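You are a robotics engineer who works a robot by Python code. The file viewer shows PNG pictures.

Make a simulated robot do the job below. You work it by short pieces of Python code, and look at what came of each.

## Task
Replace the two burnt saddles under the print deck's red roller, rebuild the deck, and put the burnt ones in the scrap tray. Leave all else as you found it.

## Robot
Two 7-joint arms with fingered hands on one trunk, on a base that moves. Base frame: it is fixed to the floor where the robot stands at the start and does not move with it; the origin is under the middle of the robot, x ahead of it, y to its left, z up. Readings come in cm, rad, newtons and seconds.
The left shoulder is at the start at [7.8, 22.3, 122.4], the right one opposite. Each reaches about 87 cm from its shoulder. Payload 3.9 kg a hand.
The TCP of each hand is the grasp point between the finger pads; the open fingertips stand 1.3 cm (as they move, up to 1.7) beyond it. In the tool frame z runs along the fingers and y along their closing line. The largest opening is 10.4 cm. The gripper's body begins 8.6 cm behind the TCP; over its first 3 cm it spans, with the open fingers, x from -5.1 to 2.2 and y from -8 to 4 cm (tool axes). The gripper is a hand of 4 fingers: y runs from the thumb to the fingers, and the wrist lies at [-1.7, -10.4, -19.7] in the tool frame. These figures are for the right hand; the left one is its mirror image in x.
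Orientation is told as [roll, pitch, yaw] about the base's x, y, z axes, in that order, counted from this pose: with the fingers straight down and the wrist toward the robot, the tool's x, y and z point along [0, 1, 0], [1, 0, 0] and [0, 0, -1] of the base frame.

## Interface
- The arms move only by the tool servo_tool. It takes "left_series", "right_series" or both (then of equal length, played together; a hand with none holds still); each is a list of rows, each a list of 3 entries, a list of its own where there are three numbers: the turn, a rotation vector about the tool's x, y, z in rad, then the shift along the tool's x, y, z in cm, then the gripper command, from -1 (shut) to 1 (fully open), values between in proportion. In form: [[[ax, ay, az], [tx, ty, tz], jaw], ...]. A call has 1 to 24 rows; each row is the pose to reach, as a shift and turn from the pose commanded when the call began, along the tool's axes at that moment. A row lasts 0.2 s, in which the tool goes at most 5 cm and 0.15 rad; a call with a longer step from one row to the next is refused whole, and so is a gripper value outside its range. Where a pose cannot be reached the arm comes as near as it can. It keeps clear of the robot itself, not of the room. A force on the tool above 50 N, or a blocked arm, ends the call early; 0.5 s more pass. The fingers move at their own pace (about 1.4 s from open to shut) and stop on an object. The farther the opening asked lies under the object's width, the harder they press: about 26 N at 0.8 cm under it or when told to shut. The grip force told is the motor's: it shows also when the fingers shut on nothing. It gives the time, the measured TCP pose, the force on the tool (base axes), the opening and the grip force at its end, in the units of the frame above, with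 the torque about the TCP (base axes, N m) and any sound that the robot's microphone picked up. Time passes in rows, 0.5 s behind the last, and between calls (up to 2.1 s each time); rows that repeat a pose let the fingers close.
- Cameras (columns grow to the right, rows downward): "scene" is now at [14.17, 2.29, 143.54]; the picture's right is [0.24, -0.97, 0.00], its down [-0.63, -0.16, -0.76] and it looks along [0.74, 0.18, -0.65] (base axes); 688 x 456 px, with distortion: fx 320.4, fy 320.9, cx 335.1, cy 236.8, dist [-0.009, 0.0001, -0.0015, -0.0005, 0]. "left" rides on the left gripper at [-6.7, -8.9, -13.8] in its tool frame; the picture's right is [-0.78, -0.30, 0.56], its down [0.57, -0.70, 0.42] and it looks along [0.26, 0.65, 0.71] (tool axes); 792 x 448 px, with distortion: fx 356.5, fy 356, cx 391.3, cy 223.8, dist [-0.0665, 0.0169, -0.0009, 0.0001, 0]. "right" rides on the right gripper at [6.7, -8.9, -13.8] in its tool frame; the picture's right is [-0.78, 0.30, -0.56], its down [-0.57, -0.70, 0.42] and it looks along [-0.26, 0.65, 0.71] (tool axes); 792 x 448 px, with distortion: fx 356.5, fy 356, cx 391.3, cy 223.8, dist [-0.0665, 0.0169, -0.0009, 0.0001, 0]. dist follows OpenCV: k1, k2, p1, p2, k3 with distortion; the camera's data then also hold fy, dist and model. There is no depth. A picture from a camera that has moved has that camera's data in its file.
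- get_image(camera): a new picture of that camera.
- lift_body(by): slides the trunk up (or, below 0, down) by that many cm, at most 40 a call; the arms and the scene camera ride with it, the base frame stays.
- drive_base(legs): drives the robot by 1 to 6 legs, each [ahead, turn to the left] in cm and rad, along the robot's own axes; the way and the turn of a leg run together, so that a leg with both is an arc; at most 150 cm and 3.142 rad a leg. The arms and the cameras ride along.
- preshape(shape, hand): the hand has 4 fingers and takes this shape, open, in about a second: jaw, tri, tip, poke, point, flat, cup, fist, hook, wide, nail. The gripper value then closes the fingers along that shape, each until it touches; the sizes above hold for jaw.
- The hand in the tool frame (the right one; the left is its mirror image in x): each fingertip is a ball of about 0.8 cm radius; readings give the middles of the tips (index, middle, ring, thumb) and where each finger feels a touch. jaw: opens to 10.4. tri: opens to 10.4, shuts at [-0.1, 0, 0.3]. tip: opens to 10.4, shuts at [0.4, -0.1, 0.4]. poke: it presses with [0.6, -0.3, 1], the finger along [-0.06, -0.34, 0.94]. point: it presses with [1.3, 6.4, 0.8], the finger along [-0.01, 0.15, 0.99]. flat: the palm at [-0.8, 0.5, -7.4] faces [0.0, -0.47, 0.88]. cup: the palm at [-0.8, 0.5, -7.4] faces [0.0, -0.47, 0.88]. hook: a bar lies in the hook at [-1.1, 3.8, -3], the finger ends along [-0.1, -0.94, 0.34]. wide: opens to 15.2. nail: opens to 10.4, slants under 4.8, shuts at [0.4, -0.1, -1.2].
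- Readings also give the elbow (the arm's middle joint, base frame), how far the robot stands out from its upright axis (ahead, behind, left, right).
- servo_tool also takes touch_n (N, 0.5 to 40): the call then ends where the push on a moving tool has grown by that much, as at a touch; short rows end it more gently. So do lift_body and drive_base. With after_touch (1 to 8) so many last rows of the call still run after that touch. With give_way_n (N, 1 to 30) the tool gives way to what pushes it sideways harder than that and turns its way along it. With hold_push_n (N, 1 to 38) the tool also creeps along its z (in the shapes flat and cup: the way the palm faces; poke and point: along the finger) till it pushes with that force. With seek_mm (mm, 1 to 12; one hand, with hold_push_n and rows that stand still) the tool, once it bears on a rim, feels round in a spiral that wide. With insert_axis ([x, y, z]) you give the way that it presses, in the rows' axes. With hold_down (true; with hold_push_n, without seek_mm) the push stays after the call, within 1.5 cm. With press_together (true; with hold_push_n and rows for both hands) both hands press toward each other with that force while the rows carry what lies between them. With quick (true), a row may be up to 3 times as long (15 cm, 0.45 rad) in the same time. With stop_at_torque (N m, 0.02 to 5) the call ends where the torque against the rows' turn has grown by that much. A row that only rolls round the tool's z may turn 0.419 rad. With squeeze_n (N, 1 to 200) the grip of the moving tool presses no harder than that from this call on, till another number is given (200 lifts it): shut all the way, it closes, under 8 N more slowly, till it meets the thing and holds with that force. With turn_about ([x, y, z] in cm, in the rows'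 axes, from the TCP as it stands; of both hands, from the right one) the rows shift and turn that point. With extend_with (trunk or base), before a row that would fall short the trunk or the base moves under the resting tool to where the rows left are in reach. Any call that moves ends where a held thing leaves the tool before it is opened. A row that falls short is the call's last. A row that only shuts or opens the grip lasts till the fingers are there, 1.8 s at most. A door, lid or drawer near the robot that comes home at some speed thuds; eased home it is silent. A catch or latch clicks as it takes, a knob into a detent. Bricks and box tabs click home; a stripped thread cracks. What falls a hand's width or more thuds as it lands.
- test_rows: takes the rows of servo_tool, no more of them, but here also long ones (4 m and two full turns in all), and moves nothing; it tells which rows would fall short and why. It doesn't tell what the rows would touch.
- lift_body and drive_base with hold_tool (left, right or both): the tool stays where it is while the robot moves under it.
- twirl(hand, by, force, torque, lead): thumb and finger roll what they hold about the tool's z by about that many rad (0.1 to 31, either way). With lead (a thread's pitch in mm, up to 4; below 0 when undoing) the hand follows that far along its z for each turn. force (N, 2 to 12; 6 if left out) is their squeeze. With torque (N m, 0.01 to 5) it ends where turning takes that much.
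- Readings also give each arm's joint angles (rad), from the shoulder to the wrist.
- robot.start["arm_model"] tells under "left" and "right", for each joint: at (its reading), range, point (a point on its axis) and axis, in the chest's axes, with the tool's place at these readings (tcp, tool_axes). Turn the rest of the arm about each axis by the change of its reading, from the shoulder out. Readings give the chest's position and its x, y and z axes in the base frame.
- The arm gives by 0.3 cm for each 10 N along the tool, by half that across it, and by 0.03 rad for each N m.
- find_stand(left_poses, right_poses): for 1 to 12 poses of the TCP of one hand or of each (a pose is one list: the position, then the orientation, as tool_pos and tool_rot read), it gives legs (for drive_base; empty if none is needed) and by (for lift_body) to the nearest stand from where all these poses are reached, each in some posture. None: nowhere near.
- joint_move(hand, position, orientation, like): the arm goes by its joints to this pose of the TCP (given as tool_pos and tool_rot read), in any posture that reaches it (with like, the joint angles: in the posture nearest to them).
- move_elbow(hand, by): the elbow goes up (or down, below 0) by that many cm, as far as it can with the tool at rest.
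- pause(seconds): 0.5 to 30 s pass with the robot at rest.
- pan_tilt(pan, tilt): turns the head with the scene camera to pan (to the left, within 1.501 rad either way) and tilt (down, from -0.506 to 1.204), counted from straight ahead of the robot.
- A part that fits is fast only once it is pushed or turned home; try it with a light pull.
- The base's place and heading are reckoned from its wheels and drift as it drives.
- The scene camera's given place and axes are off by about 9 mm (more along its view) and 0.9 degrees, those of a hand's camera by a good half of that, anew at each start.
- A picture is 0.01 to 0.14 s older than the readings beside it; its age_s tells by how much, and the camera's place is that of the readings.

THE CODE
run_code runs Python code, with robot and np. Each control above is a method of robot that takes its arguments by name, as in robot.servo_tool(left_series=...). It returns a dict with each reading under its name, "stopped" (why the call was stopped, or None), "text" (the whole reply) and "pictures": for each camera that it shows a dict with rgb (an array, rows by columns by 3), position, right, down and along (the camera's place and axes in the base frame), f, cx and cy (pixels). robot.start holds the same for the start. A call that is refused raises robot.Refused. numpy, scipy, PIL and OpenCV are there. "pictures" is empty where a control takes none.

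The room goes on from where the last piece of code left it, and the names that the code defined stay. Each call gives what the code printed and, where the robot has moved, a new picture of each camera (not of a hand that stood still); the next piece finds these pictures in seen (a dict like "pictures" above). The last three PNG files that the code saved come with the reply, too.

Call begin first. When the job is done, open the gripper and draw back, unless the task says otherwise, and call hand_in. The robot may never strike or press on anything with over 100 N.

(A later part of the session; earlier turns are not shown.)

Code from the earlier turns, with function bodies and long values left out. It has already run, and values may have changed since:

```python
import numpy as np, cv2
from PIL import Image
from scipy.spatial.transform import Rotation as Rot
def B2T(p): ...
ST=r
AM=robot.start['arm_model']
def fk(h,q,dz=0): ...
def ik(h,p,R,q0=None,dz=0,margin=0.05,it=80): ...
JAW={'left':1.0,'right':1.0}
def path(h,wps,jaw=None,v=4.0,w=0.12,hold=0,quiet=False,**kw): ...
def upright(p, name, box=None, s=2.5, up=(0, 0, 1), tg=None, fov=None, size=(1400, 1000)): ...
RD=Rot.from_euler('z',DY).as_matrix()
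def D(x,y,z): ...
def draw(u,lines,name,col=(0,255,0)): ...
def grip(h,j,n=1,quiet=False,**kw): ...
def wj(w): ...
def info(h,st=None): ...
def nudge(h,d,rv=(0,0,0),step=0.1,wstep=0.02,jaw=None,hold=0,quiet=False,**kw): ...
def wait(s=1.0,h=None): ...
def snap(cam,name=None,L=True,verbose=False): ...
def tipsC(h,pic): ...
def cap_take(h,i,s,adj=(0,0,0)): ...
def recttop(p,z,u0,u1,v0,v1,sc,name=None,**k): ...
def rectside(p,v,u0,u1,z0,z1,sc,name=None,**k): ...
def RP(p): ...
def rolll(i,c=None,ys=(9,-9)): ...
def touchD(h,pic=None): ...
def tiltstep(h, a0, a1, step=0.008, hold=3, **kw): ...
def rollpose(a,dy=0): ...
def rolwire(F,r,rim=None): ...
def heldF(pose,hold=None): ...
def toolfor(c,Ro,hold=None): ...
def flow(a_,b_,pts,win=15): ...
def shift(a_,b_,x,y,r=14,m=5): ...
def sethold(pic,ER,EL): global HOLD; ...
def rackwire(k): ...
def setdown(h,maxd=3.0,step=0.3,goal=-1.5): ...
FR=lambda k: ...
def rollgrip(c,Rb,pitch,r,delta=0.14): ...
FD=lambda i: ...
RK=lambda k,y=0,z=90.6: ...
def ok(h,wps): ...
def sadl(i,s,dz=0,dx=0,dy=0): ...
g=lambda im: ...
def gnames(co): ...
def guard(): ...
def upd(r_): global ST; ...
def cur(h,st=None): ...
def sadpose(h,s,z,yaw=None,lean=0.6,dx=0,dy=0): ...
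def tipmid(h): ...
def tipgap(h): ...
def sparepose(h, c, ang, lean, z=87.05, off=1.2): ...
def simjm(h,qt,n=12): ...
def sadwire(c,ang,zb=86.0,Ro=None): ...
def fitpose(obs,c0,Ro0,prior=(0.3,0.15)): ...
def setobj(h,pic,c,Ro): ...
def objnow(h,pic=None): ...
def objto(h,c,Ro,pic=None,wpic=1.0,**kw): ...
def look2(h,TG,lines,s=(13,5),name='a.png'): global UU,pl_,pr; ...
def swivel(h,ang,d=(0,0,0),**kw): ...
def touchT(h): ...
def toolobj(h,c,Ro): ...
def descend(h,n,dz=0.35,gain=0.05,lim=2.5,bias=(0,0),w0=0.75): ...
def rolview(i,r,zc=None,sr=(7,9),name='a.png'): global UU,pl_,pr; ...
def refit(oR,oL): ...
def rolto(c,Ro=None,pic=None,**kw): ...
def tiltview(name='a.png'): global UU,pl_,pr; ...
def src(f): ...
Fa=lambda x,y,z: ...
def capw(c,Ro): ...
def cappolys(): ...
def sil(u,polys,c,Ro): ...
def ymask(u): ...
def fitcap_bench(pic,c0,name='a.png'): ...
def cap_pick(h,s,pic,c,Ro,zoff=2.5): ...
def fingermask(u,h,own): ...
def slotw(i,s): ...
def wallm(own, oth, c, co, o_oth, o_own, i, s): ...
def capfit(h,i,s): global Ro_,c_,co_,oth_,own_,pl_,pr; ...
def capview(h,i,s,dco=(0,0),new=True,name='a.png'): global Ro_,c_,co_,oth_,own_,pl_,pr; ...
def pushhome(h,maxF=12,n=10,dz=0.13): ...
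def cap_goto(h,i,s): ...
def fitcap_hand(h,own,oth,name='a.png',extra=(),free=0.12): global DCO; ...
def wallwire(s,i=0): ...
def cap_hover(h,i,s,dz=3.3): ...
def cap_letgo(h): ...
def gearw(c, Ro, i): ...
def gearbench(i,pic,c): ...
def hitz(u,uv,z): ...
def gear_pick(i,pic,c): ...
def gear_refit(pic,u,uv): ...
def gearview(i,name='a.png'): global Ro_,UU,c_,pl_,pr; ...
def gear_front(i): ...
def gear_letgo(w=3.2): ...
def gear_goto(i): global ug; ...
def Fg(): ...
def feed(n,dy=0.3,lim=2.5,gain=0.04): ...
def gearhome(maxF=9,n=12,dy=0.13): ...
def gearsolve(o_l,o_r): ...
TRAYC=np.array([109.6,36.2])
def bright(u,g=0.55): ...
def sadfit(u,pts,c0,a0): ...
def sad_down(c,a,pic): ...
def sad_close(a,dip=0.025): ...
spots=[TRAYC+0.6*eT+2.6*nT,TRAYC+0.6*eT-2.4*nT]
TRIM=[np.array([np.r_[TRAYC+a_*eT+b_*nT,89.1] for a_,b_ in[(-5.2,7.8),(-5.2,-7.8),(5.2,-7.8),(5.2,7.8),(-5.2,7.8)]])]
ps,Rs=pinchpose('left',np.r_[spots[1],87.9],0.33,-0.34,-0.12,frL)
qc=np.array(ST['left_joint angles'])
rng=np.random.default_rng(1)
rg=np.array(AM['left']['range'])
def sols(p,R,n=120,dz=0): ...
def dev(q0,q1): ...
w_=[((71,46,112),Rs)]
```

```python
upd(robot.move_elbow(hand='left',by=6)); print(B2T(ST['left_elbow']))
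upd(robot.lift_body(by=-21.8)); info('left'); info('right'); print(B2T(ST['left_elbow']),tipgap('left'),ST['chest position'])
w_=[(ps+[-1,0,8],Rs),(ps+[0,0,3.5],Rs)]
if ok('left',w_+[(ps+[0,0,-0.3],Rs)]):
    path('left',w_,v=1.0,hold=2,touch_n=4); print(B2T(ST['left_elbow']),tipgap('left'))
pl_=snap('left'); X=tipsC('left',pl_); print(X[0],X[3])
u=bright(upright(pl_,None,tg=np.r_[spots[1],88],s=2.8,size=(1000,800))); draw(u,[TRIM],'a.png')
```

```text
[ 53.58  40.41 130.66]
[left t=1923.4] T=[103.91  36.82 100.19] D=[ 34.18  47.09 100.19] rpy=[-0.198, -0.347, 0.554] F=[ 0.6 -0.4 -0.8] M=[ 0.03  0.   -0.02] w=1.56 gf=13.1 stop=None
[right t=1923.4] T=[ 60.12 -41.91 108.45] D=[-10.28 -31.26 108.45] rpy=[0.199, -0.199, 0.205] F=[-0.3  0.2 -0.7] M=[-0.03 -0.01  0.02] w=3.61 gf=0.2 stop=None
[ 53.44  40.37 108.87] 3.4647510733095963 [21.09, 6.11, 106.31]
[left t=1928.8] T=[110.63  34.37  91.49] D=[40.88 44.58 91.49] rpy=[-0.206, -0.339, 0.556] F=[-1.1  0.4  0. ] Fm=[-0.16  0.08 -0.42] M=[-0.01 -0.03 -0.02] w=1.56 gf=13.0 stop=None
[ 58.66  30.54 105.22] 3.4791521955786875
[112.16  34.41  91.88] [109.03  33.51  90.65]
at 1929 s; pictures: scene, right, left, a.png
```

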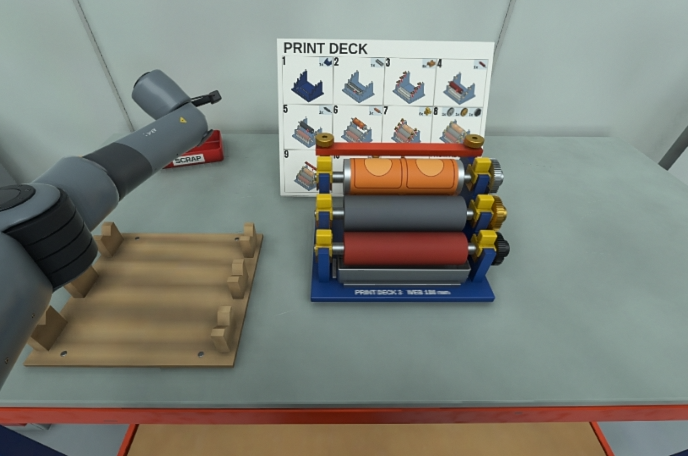

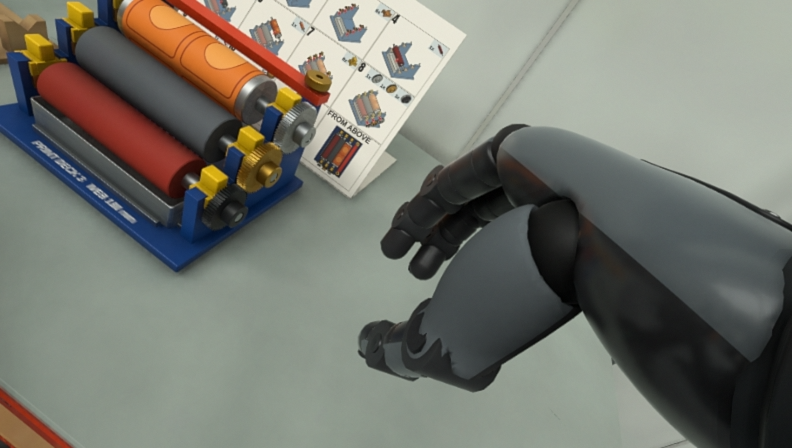

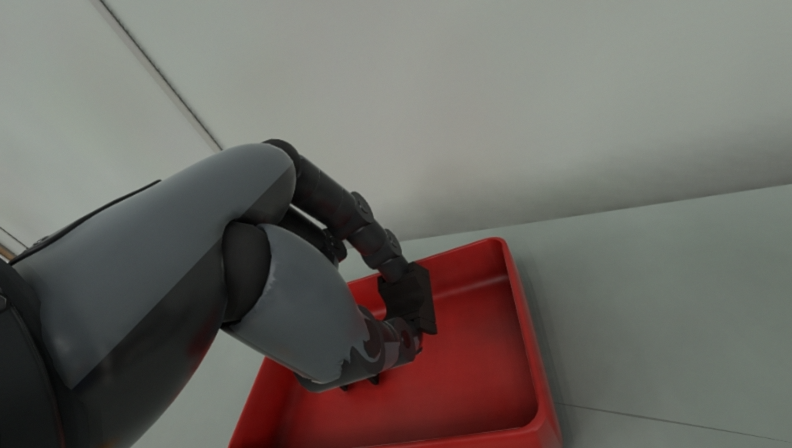

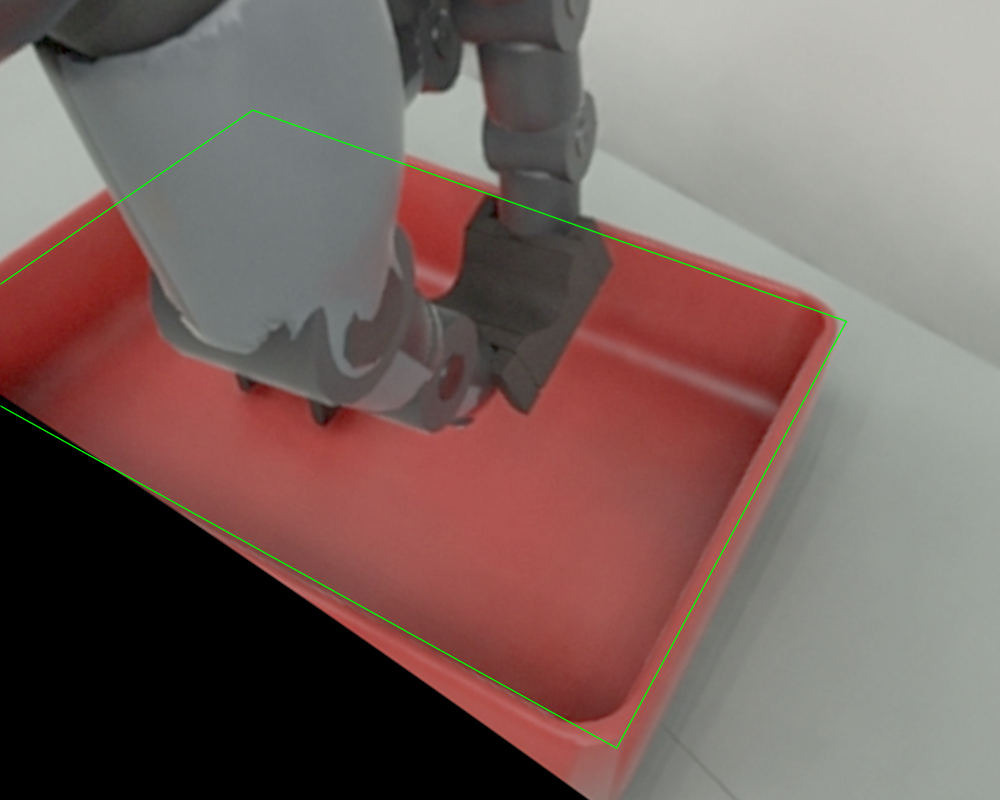

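```python
nudge('left',RD.T@np.array([0.1,0,-2.2]),step=0.2,hold=1,touch_n=2.5)
if not ST['stopped']: nudge('left',(0,0,-1.3),step=0.07,touch_n=1.8)
wait(0.6,'left'); p_,R_=cur('left'); print([None if t is None else (p_+R_@np.array(t)).round(2) for t in (ST.get('left_touch') or [])],tipgap('left'))
pl_=snap('left'); X=tipsC('left',pl_); print(X[0],X[3])
u=bright(upright(pl_,None,tg=(X[0]+X[3])/2,s=3.2,size=(1000,800))); draw(u,[TRIM],'a.png')
```

```text
[left t=1931.6] T=[110.81  34.48  89.42] D=[41.07 44.69 89.42] rpy=[-0.206, -0.339, 0.559] F=[-0.4 -0.3 -0.3] M=[-0.    0.03 -0.01] w=1.59 gf=12.5 stop=None
   >> stopped in row 17 (left hand): the force on the tool changed by as much as was asked; the commanded pose now lies on the row's line, as far along as the tool got
[left t=1935.6] T=[110.73  34.37  88.54] D=[40.98 44.58 88.54] rpy=[-0.205, -0.339, 0.557] F=[-0.5  0.4  0.8] M=[0.01 0.04 0.01] w=1.7 gf=13.1 stop=stopped in row 17 (left hand): the force on the tool changed by as much as was asked; the commanded pose now lies on the row's line, as far along as the tool got
[left t=1936.2] T=[110.73  34.38  88.53] D=[40.98 44.59 88.53] rpy=[-0.207, -0.338, 0.558] F=[ 0.1 -0.3  0.4] Fm=[-0.01 -0.1   0.43] M=[-0.02  0.01  0.  ] w=1.7 gf=13.0 stop=None
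[array([111.92,  34.23,  88.49]), None, None, array([109.72,  33.65,  87.78])] 3.4713253952921206
[112.22  34.31  88.82] [109.14  33.3   87.58]
at 1936 s; pictures: scene, left, a.png
```

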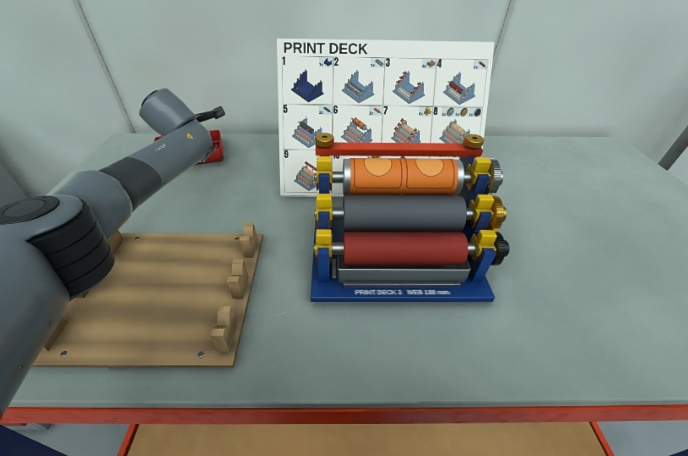

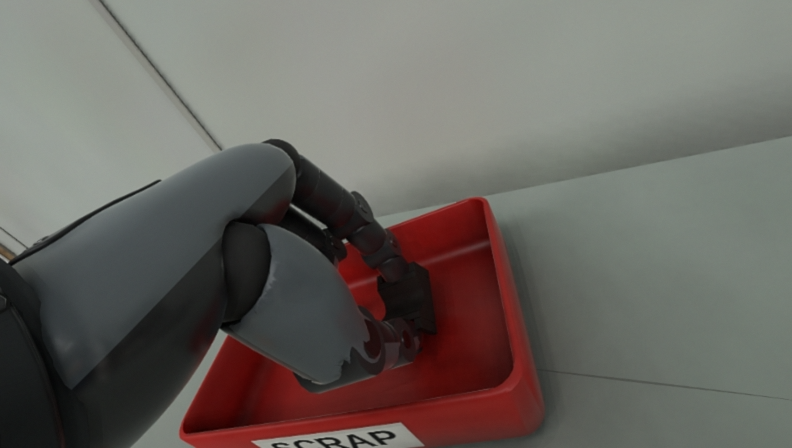

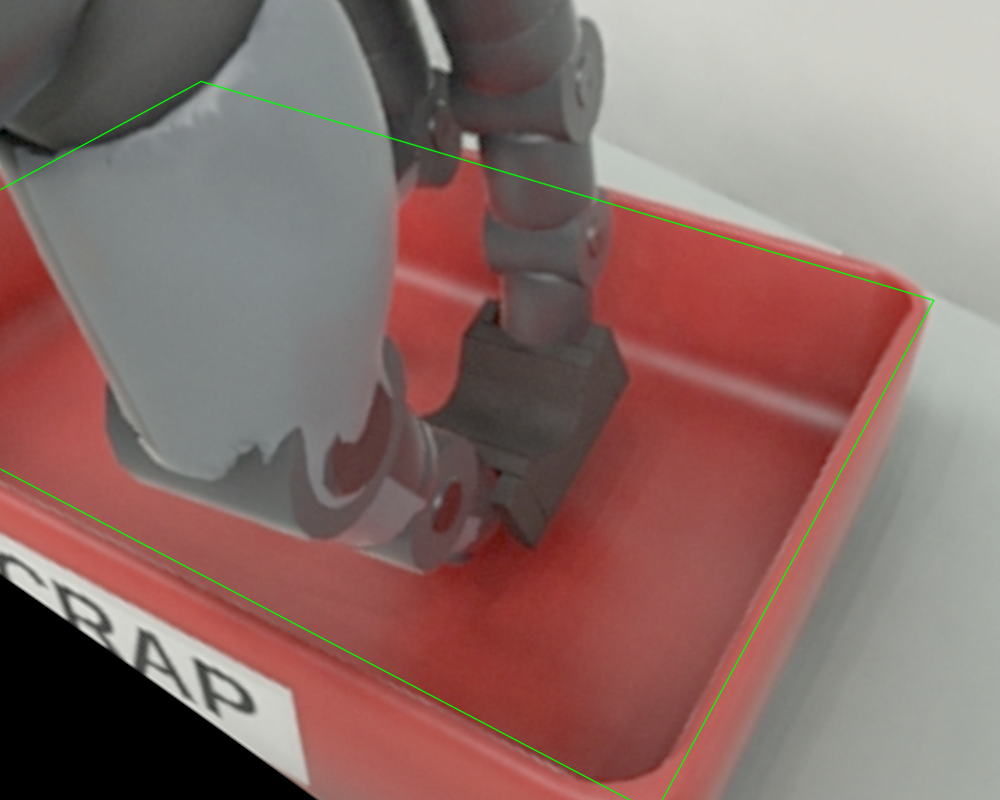

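```python
grip('left',wj(3.2),n=4); print(tipgap('left'),ST.get('left_touch'))
nudge('left',(0,0,1.0),step=0.15,touch_n=3)
if not ST['stopped']:
    nudge('left',RD.T@np.array([-0.6,0,7.0]),step=0.5,touch_n=4)
print(ST.get('left_touch'))
pl_=snap('left')
u=bright(upright(pl_,None,tg=np.r_[TRAYC[:2],87],s=2.5,size=(1000,800))); draw(u,[TRIM],'a.png')
```

```text
[left t=1937.9] T=[110.48  34.41  88.69] D=[40.73 44.62 88.69] rpy=[-0.206, -0.339, 0.557] F=[ 1.6 -0.5  3.4] Fm=[0.19 0.24 1.12] M=[ 0.01  0.06 -0.02] w=3.35 gf=0.0 stop=None
   tips [[-0.91, 2.28, 0.36], [1.18, -0.49, -4.59], [3.06, -0.69, -5.41], [-0.02, -2.71, 0.33]]
5.068836158330629 [None, None, None, [0.61, -2.93, 1.24]]
[left t=1939.7] T=[110.77  34.29  89.48] D=[41.02 44.51 89.48] rpy=[-0.204, -0.338, 0.557] F=[ 0.   0.1 -0.2] M=[-0.   -0.01  0.02] w=3.1 gf=0.1 stop=None
[left t=1943.1] T=[110.12  34.35  96.46] D=[40.37 44.57 96.46] rpy=[-0.206, -0.338, 0.557] F=[-0.1  0.3  0.6] M=[0.01 0.03 0.  ] w=3.1 gf=0.0 stop=None
None
at 1943 s; pictures: scene, left, a.png
```

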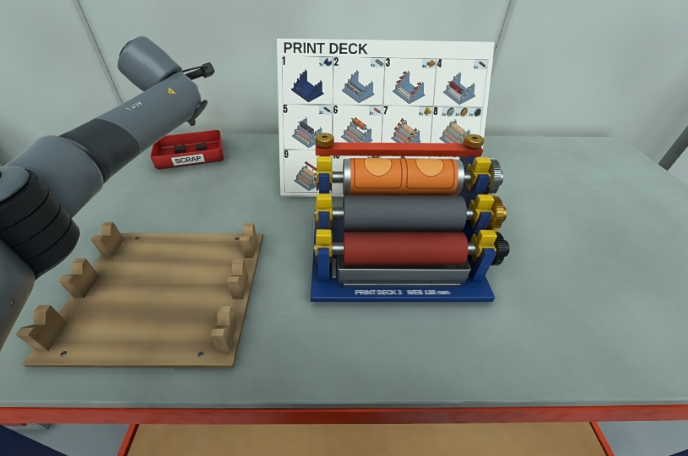

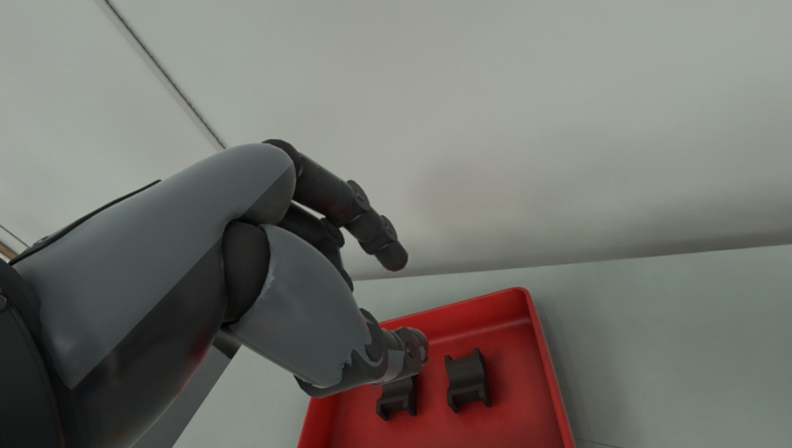

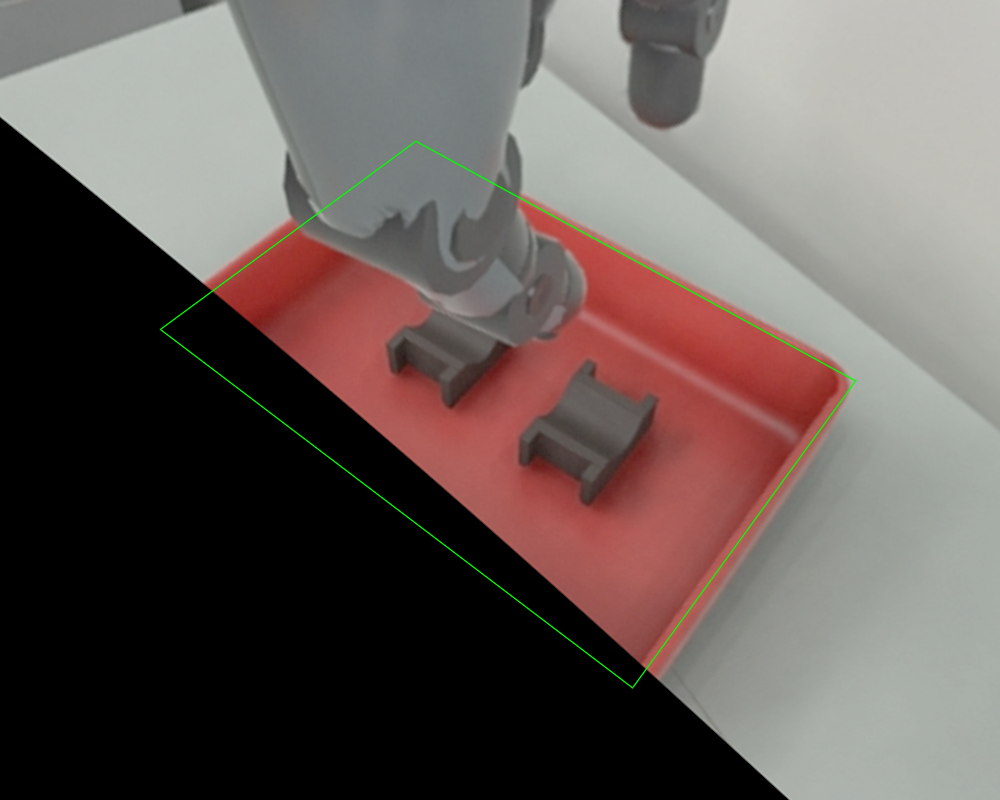

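```python
path('left',[((103,36,100),Rs)],v=1.5)
upd(robot.lift_body(by=14)); info('left'); info('right')
w_=[((84,40,113),Rs),((68,38,111),Rs)]
if ok('left',w_): path('left',w_,v=2.5)
print(ST['left_joint angles'],B2T(ST['left_elbow']))
sc=snap('scene'); 
u=upright(sc,'a.png',tg=D(6,0,95),s=3.2,size=(1000,800))
st0=robot.start['pictures']['scene']['rgb']; Image.fromarray(st0).resize((1376,912),Image.LANCZOS).save('b.png')
pr=snap('right'); u=upright(pr,'c.png',tg=D(6,-3,95),s=3.0,size=(1200,900))
```

```text
[left t=1944.9] T=[102.98  35.98 100.07] D=[ 33.25  46.26 100.07] rpy=[-0.199, -0.337, 0.558] F=[-0.2 -0.4  0.2] M=[-0.04 -0.01 -0.02] w=3.1 gf=0.0 stop=None
[left t=1947.1] T=[103.    36.12 114.07] D=[ 33.27  46.4  114.07] rpy=[-0.197, -0.337, 0.558] F=[ 0.6 -0.8  0.7] M=[-0.01 -0.02 -0.03] w=3.1 gf=0.1 stop=None
[right t=1947.1] T=[ 60.11 -42.13 122.12] D=[-10.29 -31.49 122.12] rpy=[0.199, -0.197, 0.205] F=[ 0.6  0.2 -0.1] M=[ 0.03 -0.01 -0.02] w=3.61 gf=0.0 stop=None
[left t=1952.5] T=[ 68.06  37.81 111.02] D=[ -1.66  48.39 111.02] rpy=[-0.202, -0.34, 0.561] F=[-0.9 -0.1  0.1] M=[0.01 0.02 0.01] w=3.1 gf=0.1 stop=None
[0.436, -0.113, 0.396, 2.51, -0.274, -1.822, 0.051] [43.67 19.03 95.08]
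at 1953 s; pictures: scene, right, left, a.png, b.png, c.png
```

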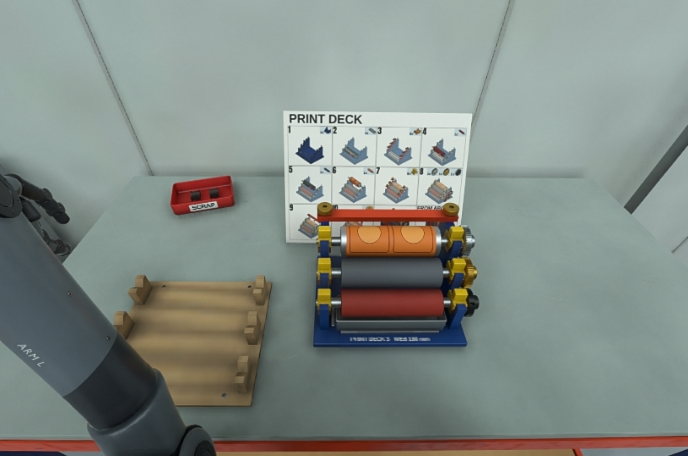

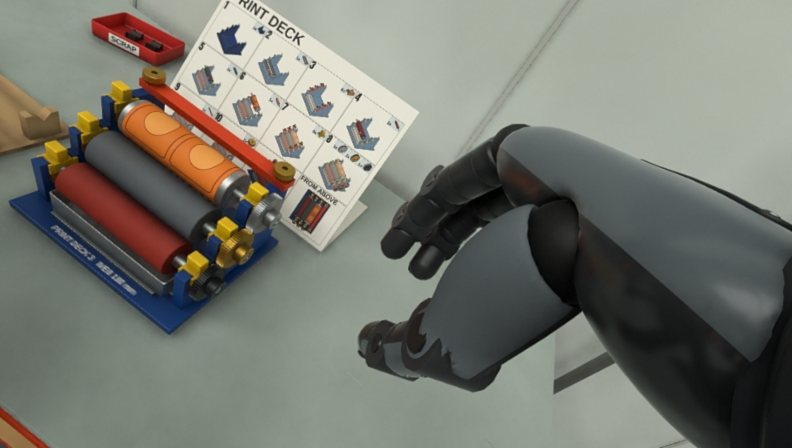

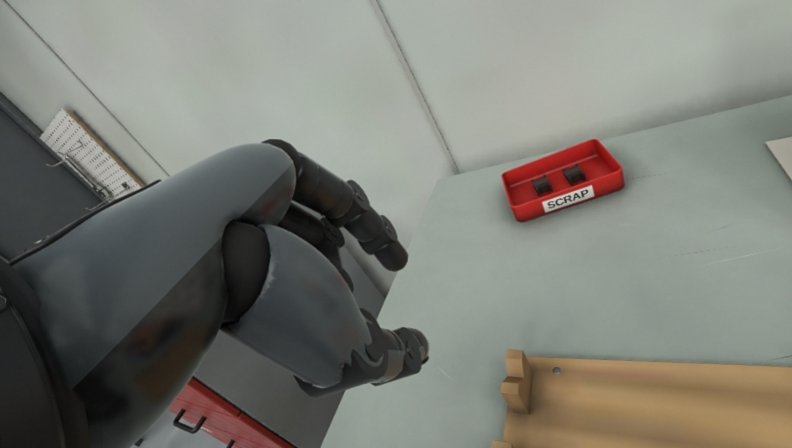

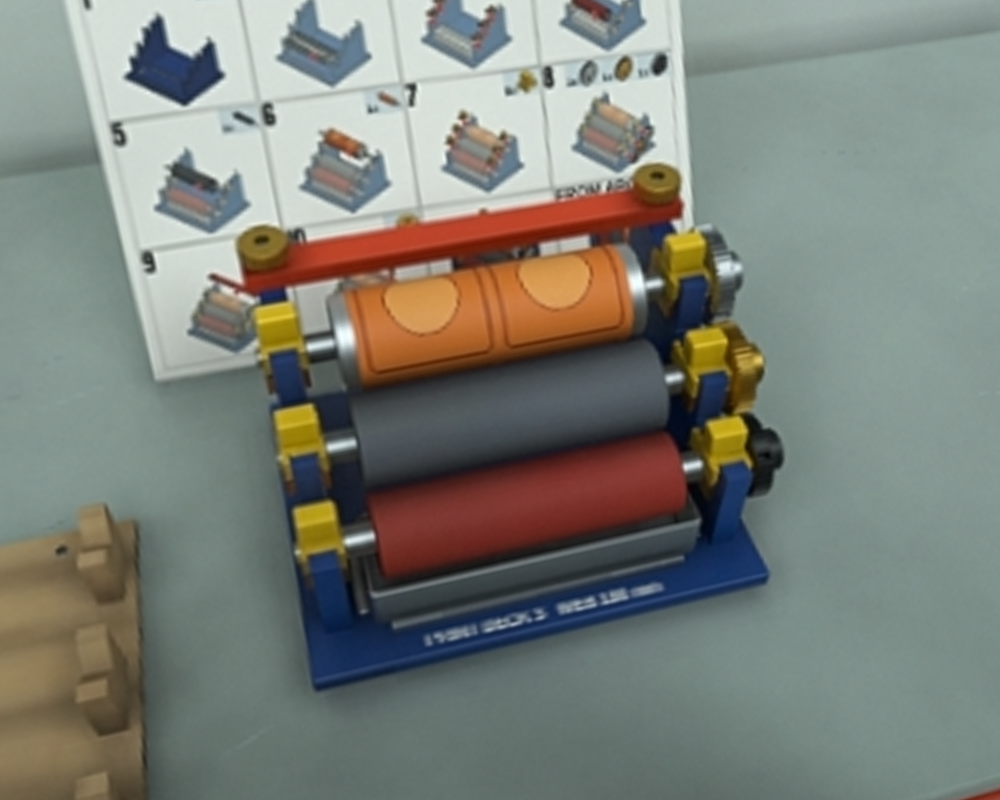

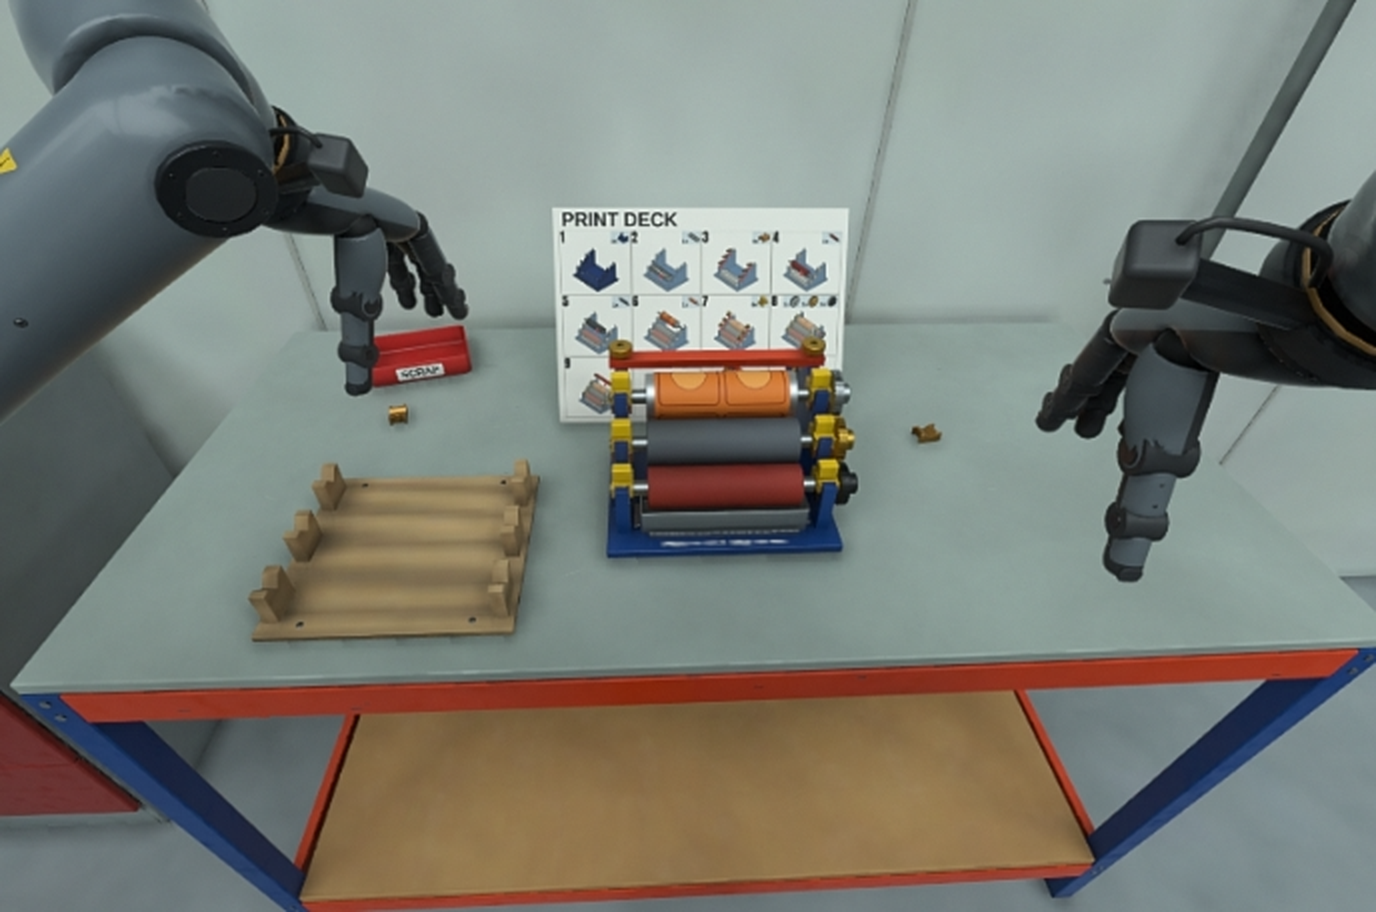

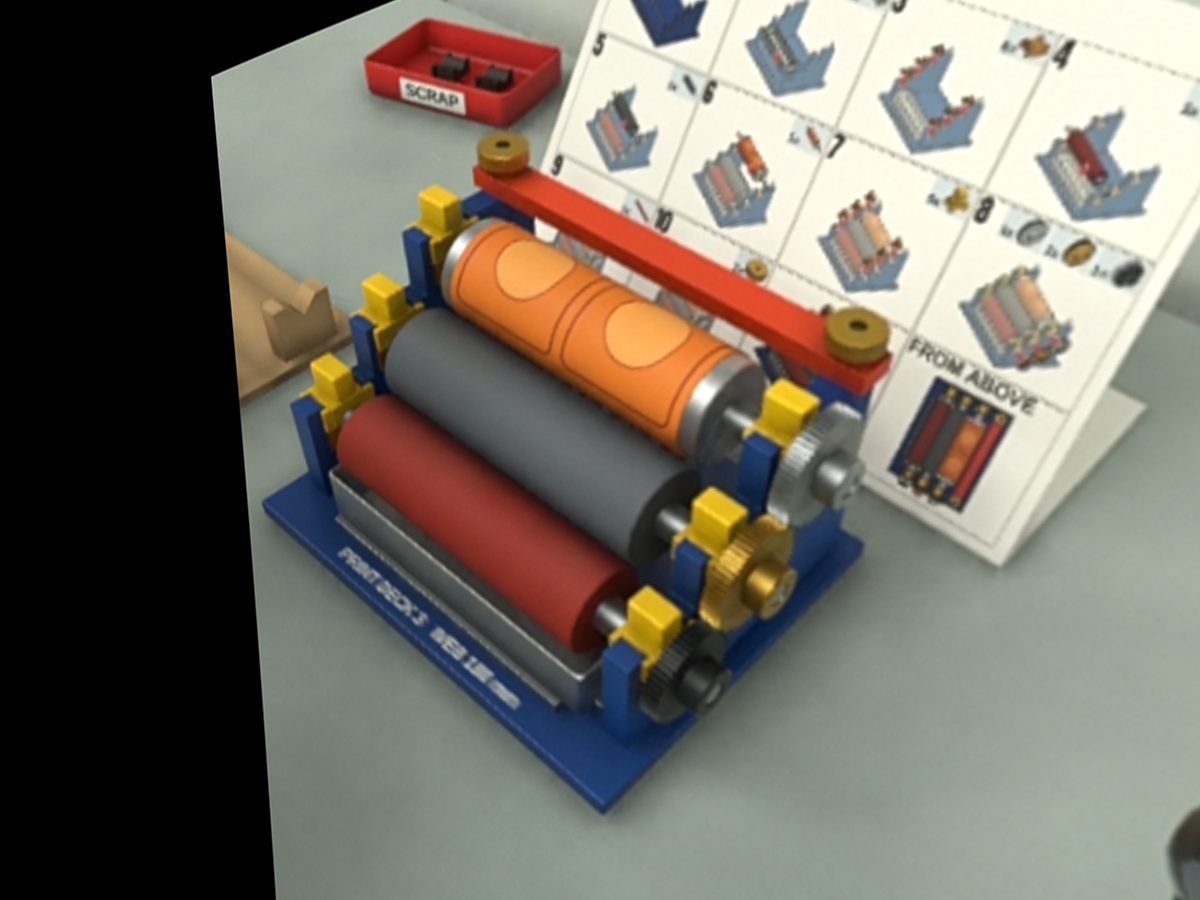

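```python
upd(robot.lift_body(by=10))
upd(robot.servo_tool(left_series=[[[0,0,0],[0,0,0],1.0]]*2,right_series=[[[0,0,0],[0,0,0],1.0]]*2)); JAW['left']=JAW['right']=1.0
info('left'); info('right')
r_=robot.drive_base(legs=[[-20,0]]); print(r_['stopped']); print(r_['text'][-500:])
```

```text
[left t=1959.7] T=[ 68.04  37.77 121.04] D=[ -1.68  48.34 121.04] rpy=[-0.2, -0.339, 0.562] F=[ 1.  -0.2  0.2] Fm=[ 0.01 -0.08 -0.01] M=[-0.02 -0.02  0.01] w=9.49 gf=0.0 stop=None
[right t=1959.7] T=[ 59.95 -41.9  132.28] D=[-10.45 -31.25 132.28] rpy=[0.199, -0.197, 0.205] F=[0.3 0.2 0.4] Fm=[0.05 0.03 0.  ] M=[-0.02  0.04  0.  ] w=9.57 gf=0.0 stop=None
None
7, 5.87, 0.28], [-1.09, 5.95, 0.44], [-3.04, -0.67, -5.3], [-0.01, -6.03, 0.06]]
right_joint angles: [-0.12, 1.098, 1.08, 2.239, 1.744, -1.723, 0.267]
right_elbow: [21.12, -45.17, 119.31]
trunk travel left (down, up): [-75.6, 18.4]
robot x, y, heading: [2.14, 0.28, 0.28]
stands out: [52.9, 24.2, 43.7, 55.7]
chest position: [2.16, 0.74, 130.28]
chest axes: [[0.9611, 0.2763, -0.0037], [-0.2763, 0.9611, 0.0001], [0.0036, 0.0009, 1.0]]
head pan, tilt: [0.0, 0.75]
stops so far: 1, the hardest at 53 N
at 1962 s; pictures: scene, right, left
```

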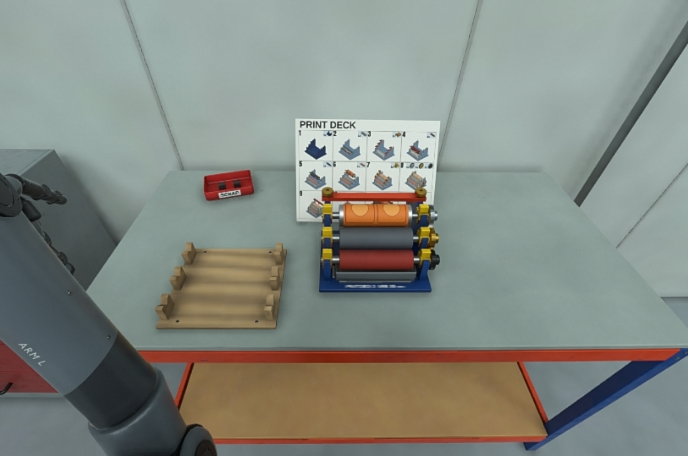

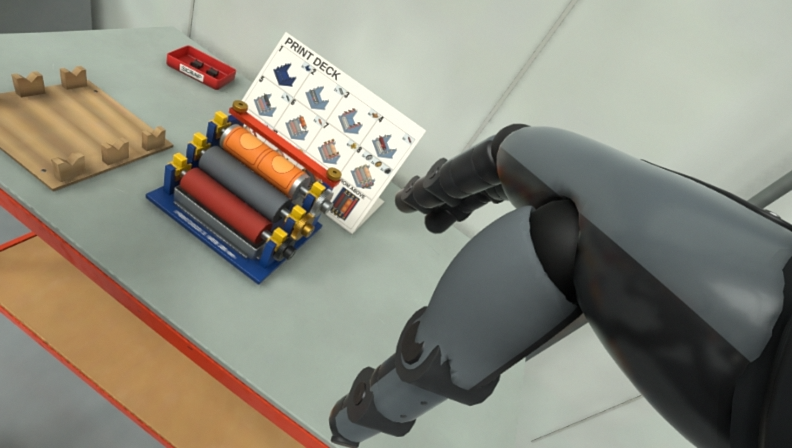

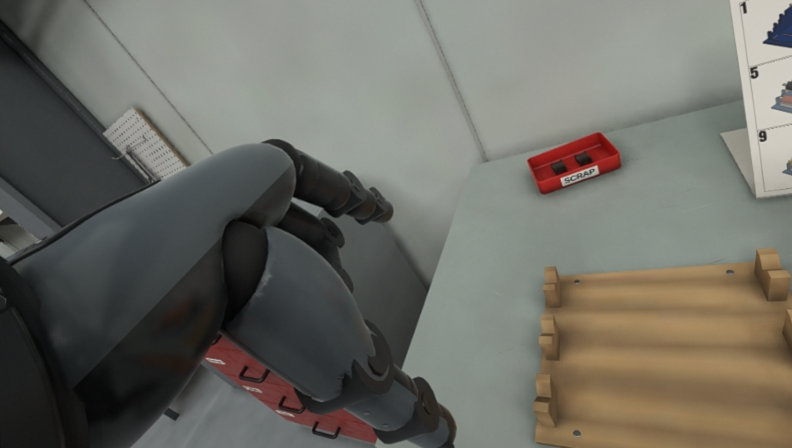

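Request:
hand_in()

```text
Handed in.
```

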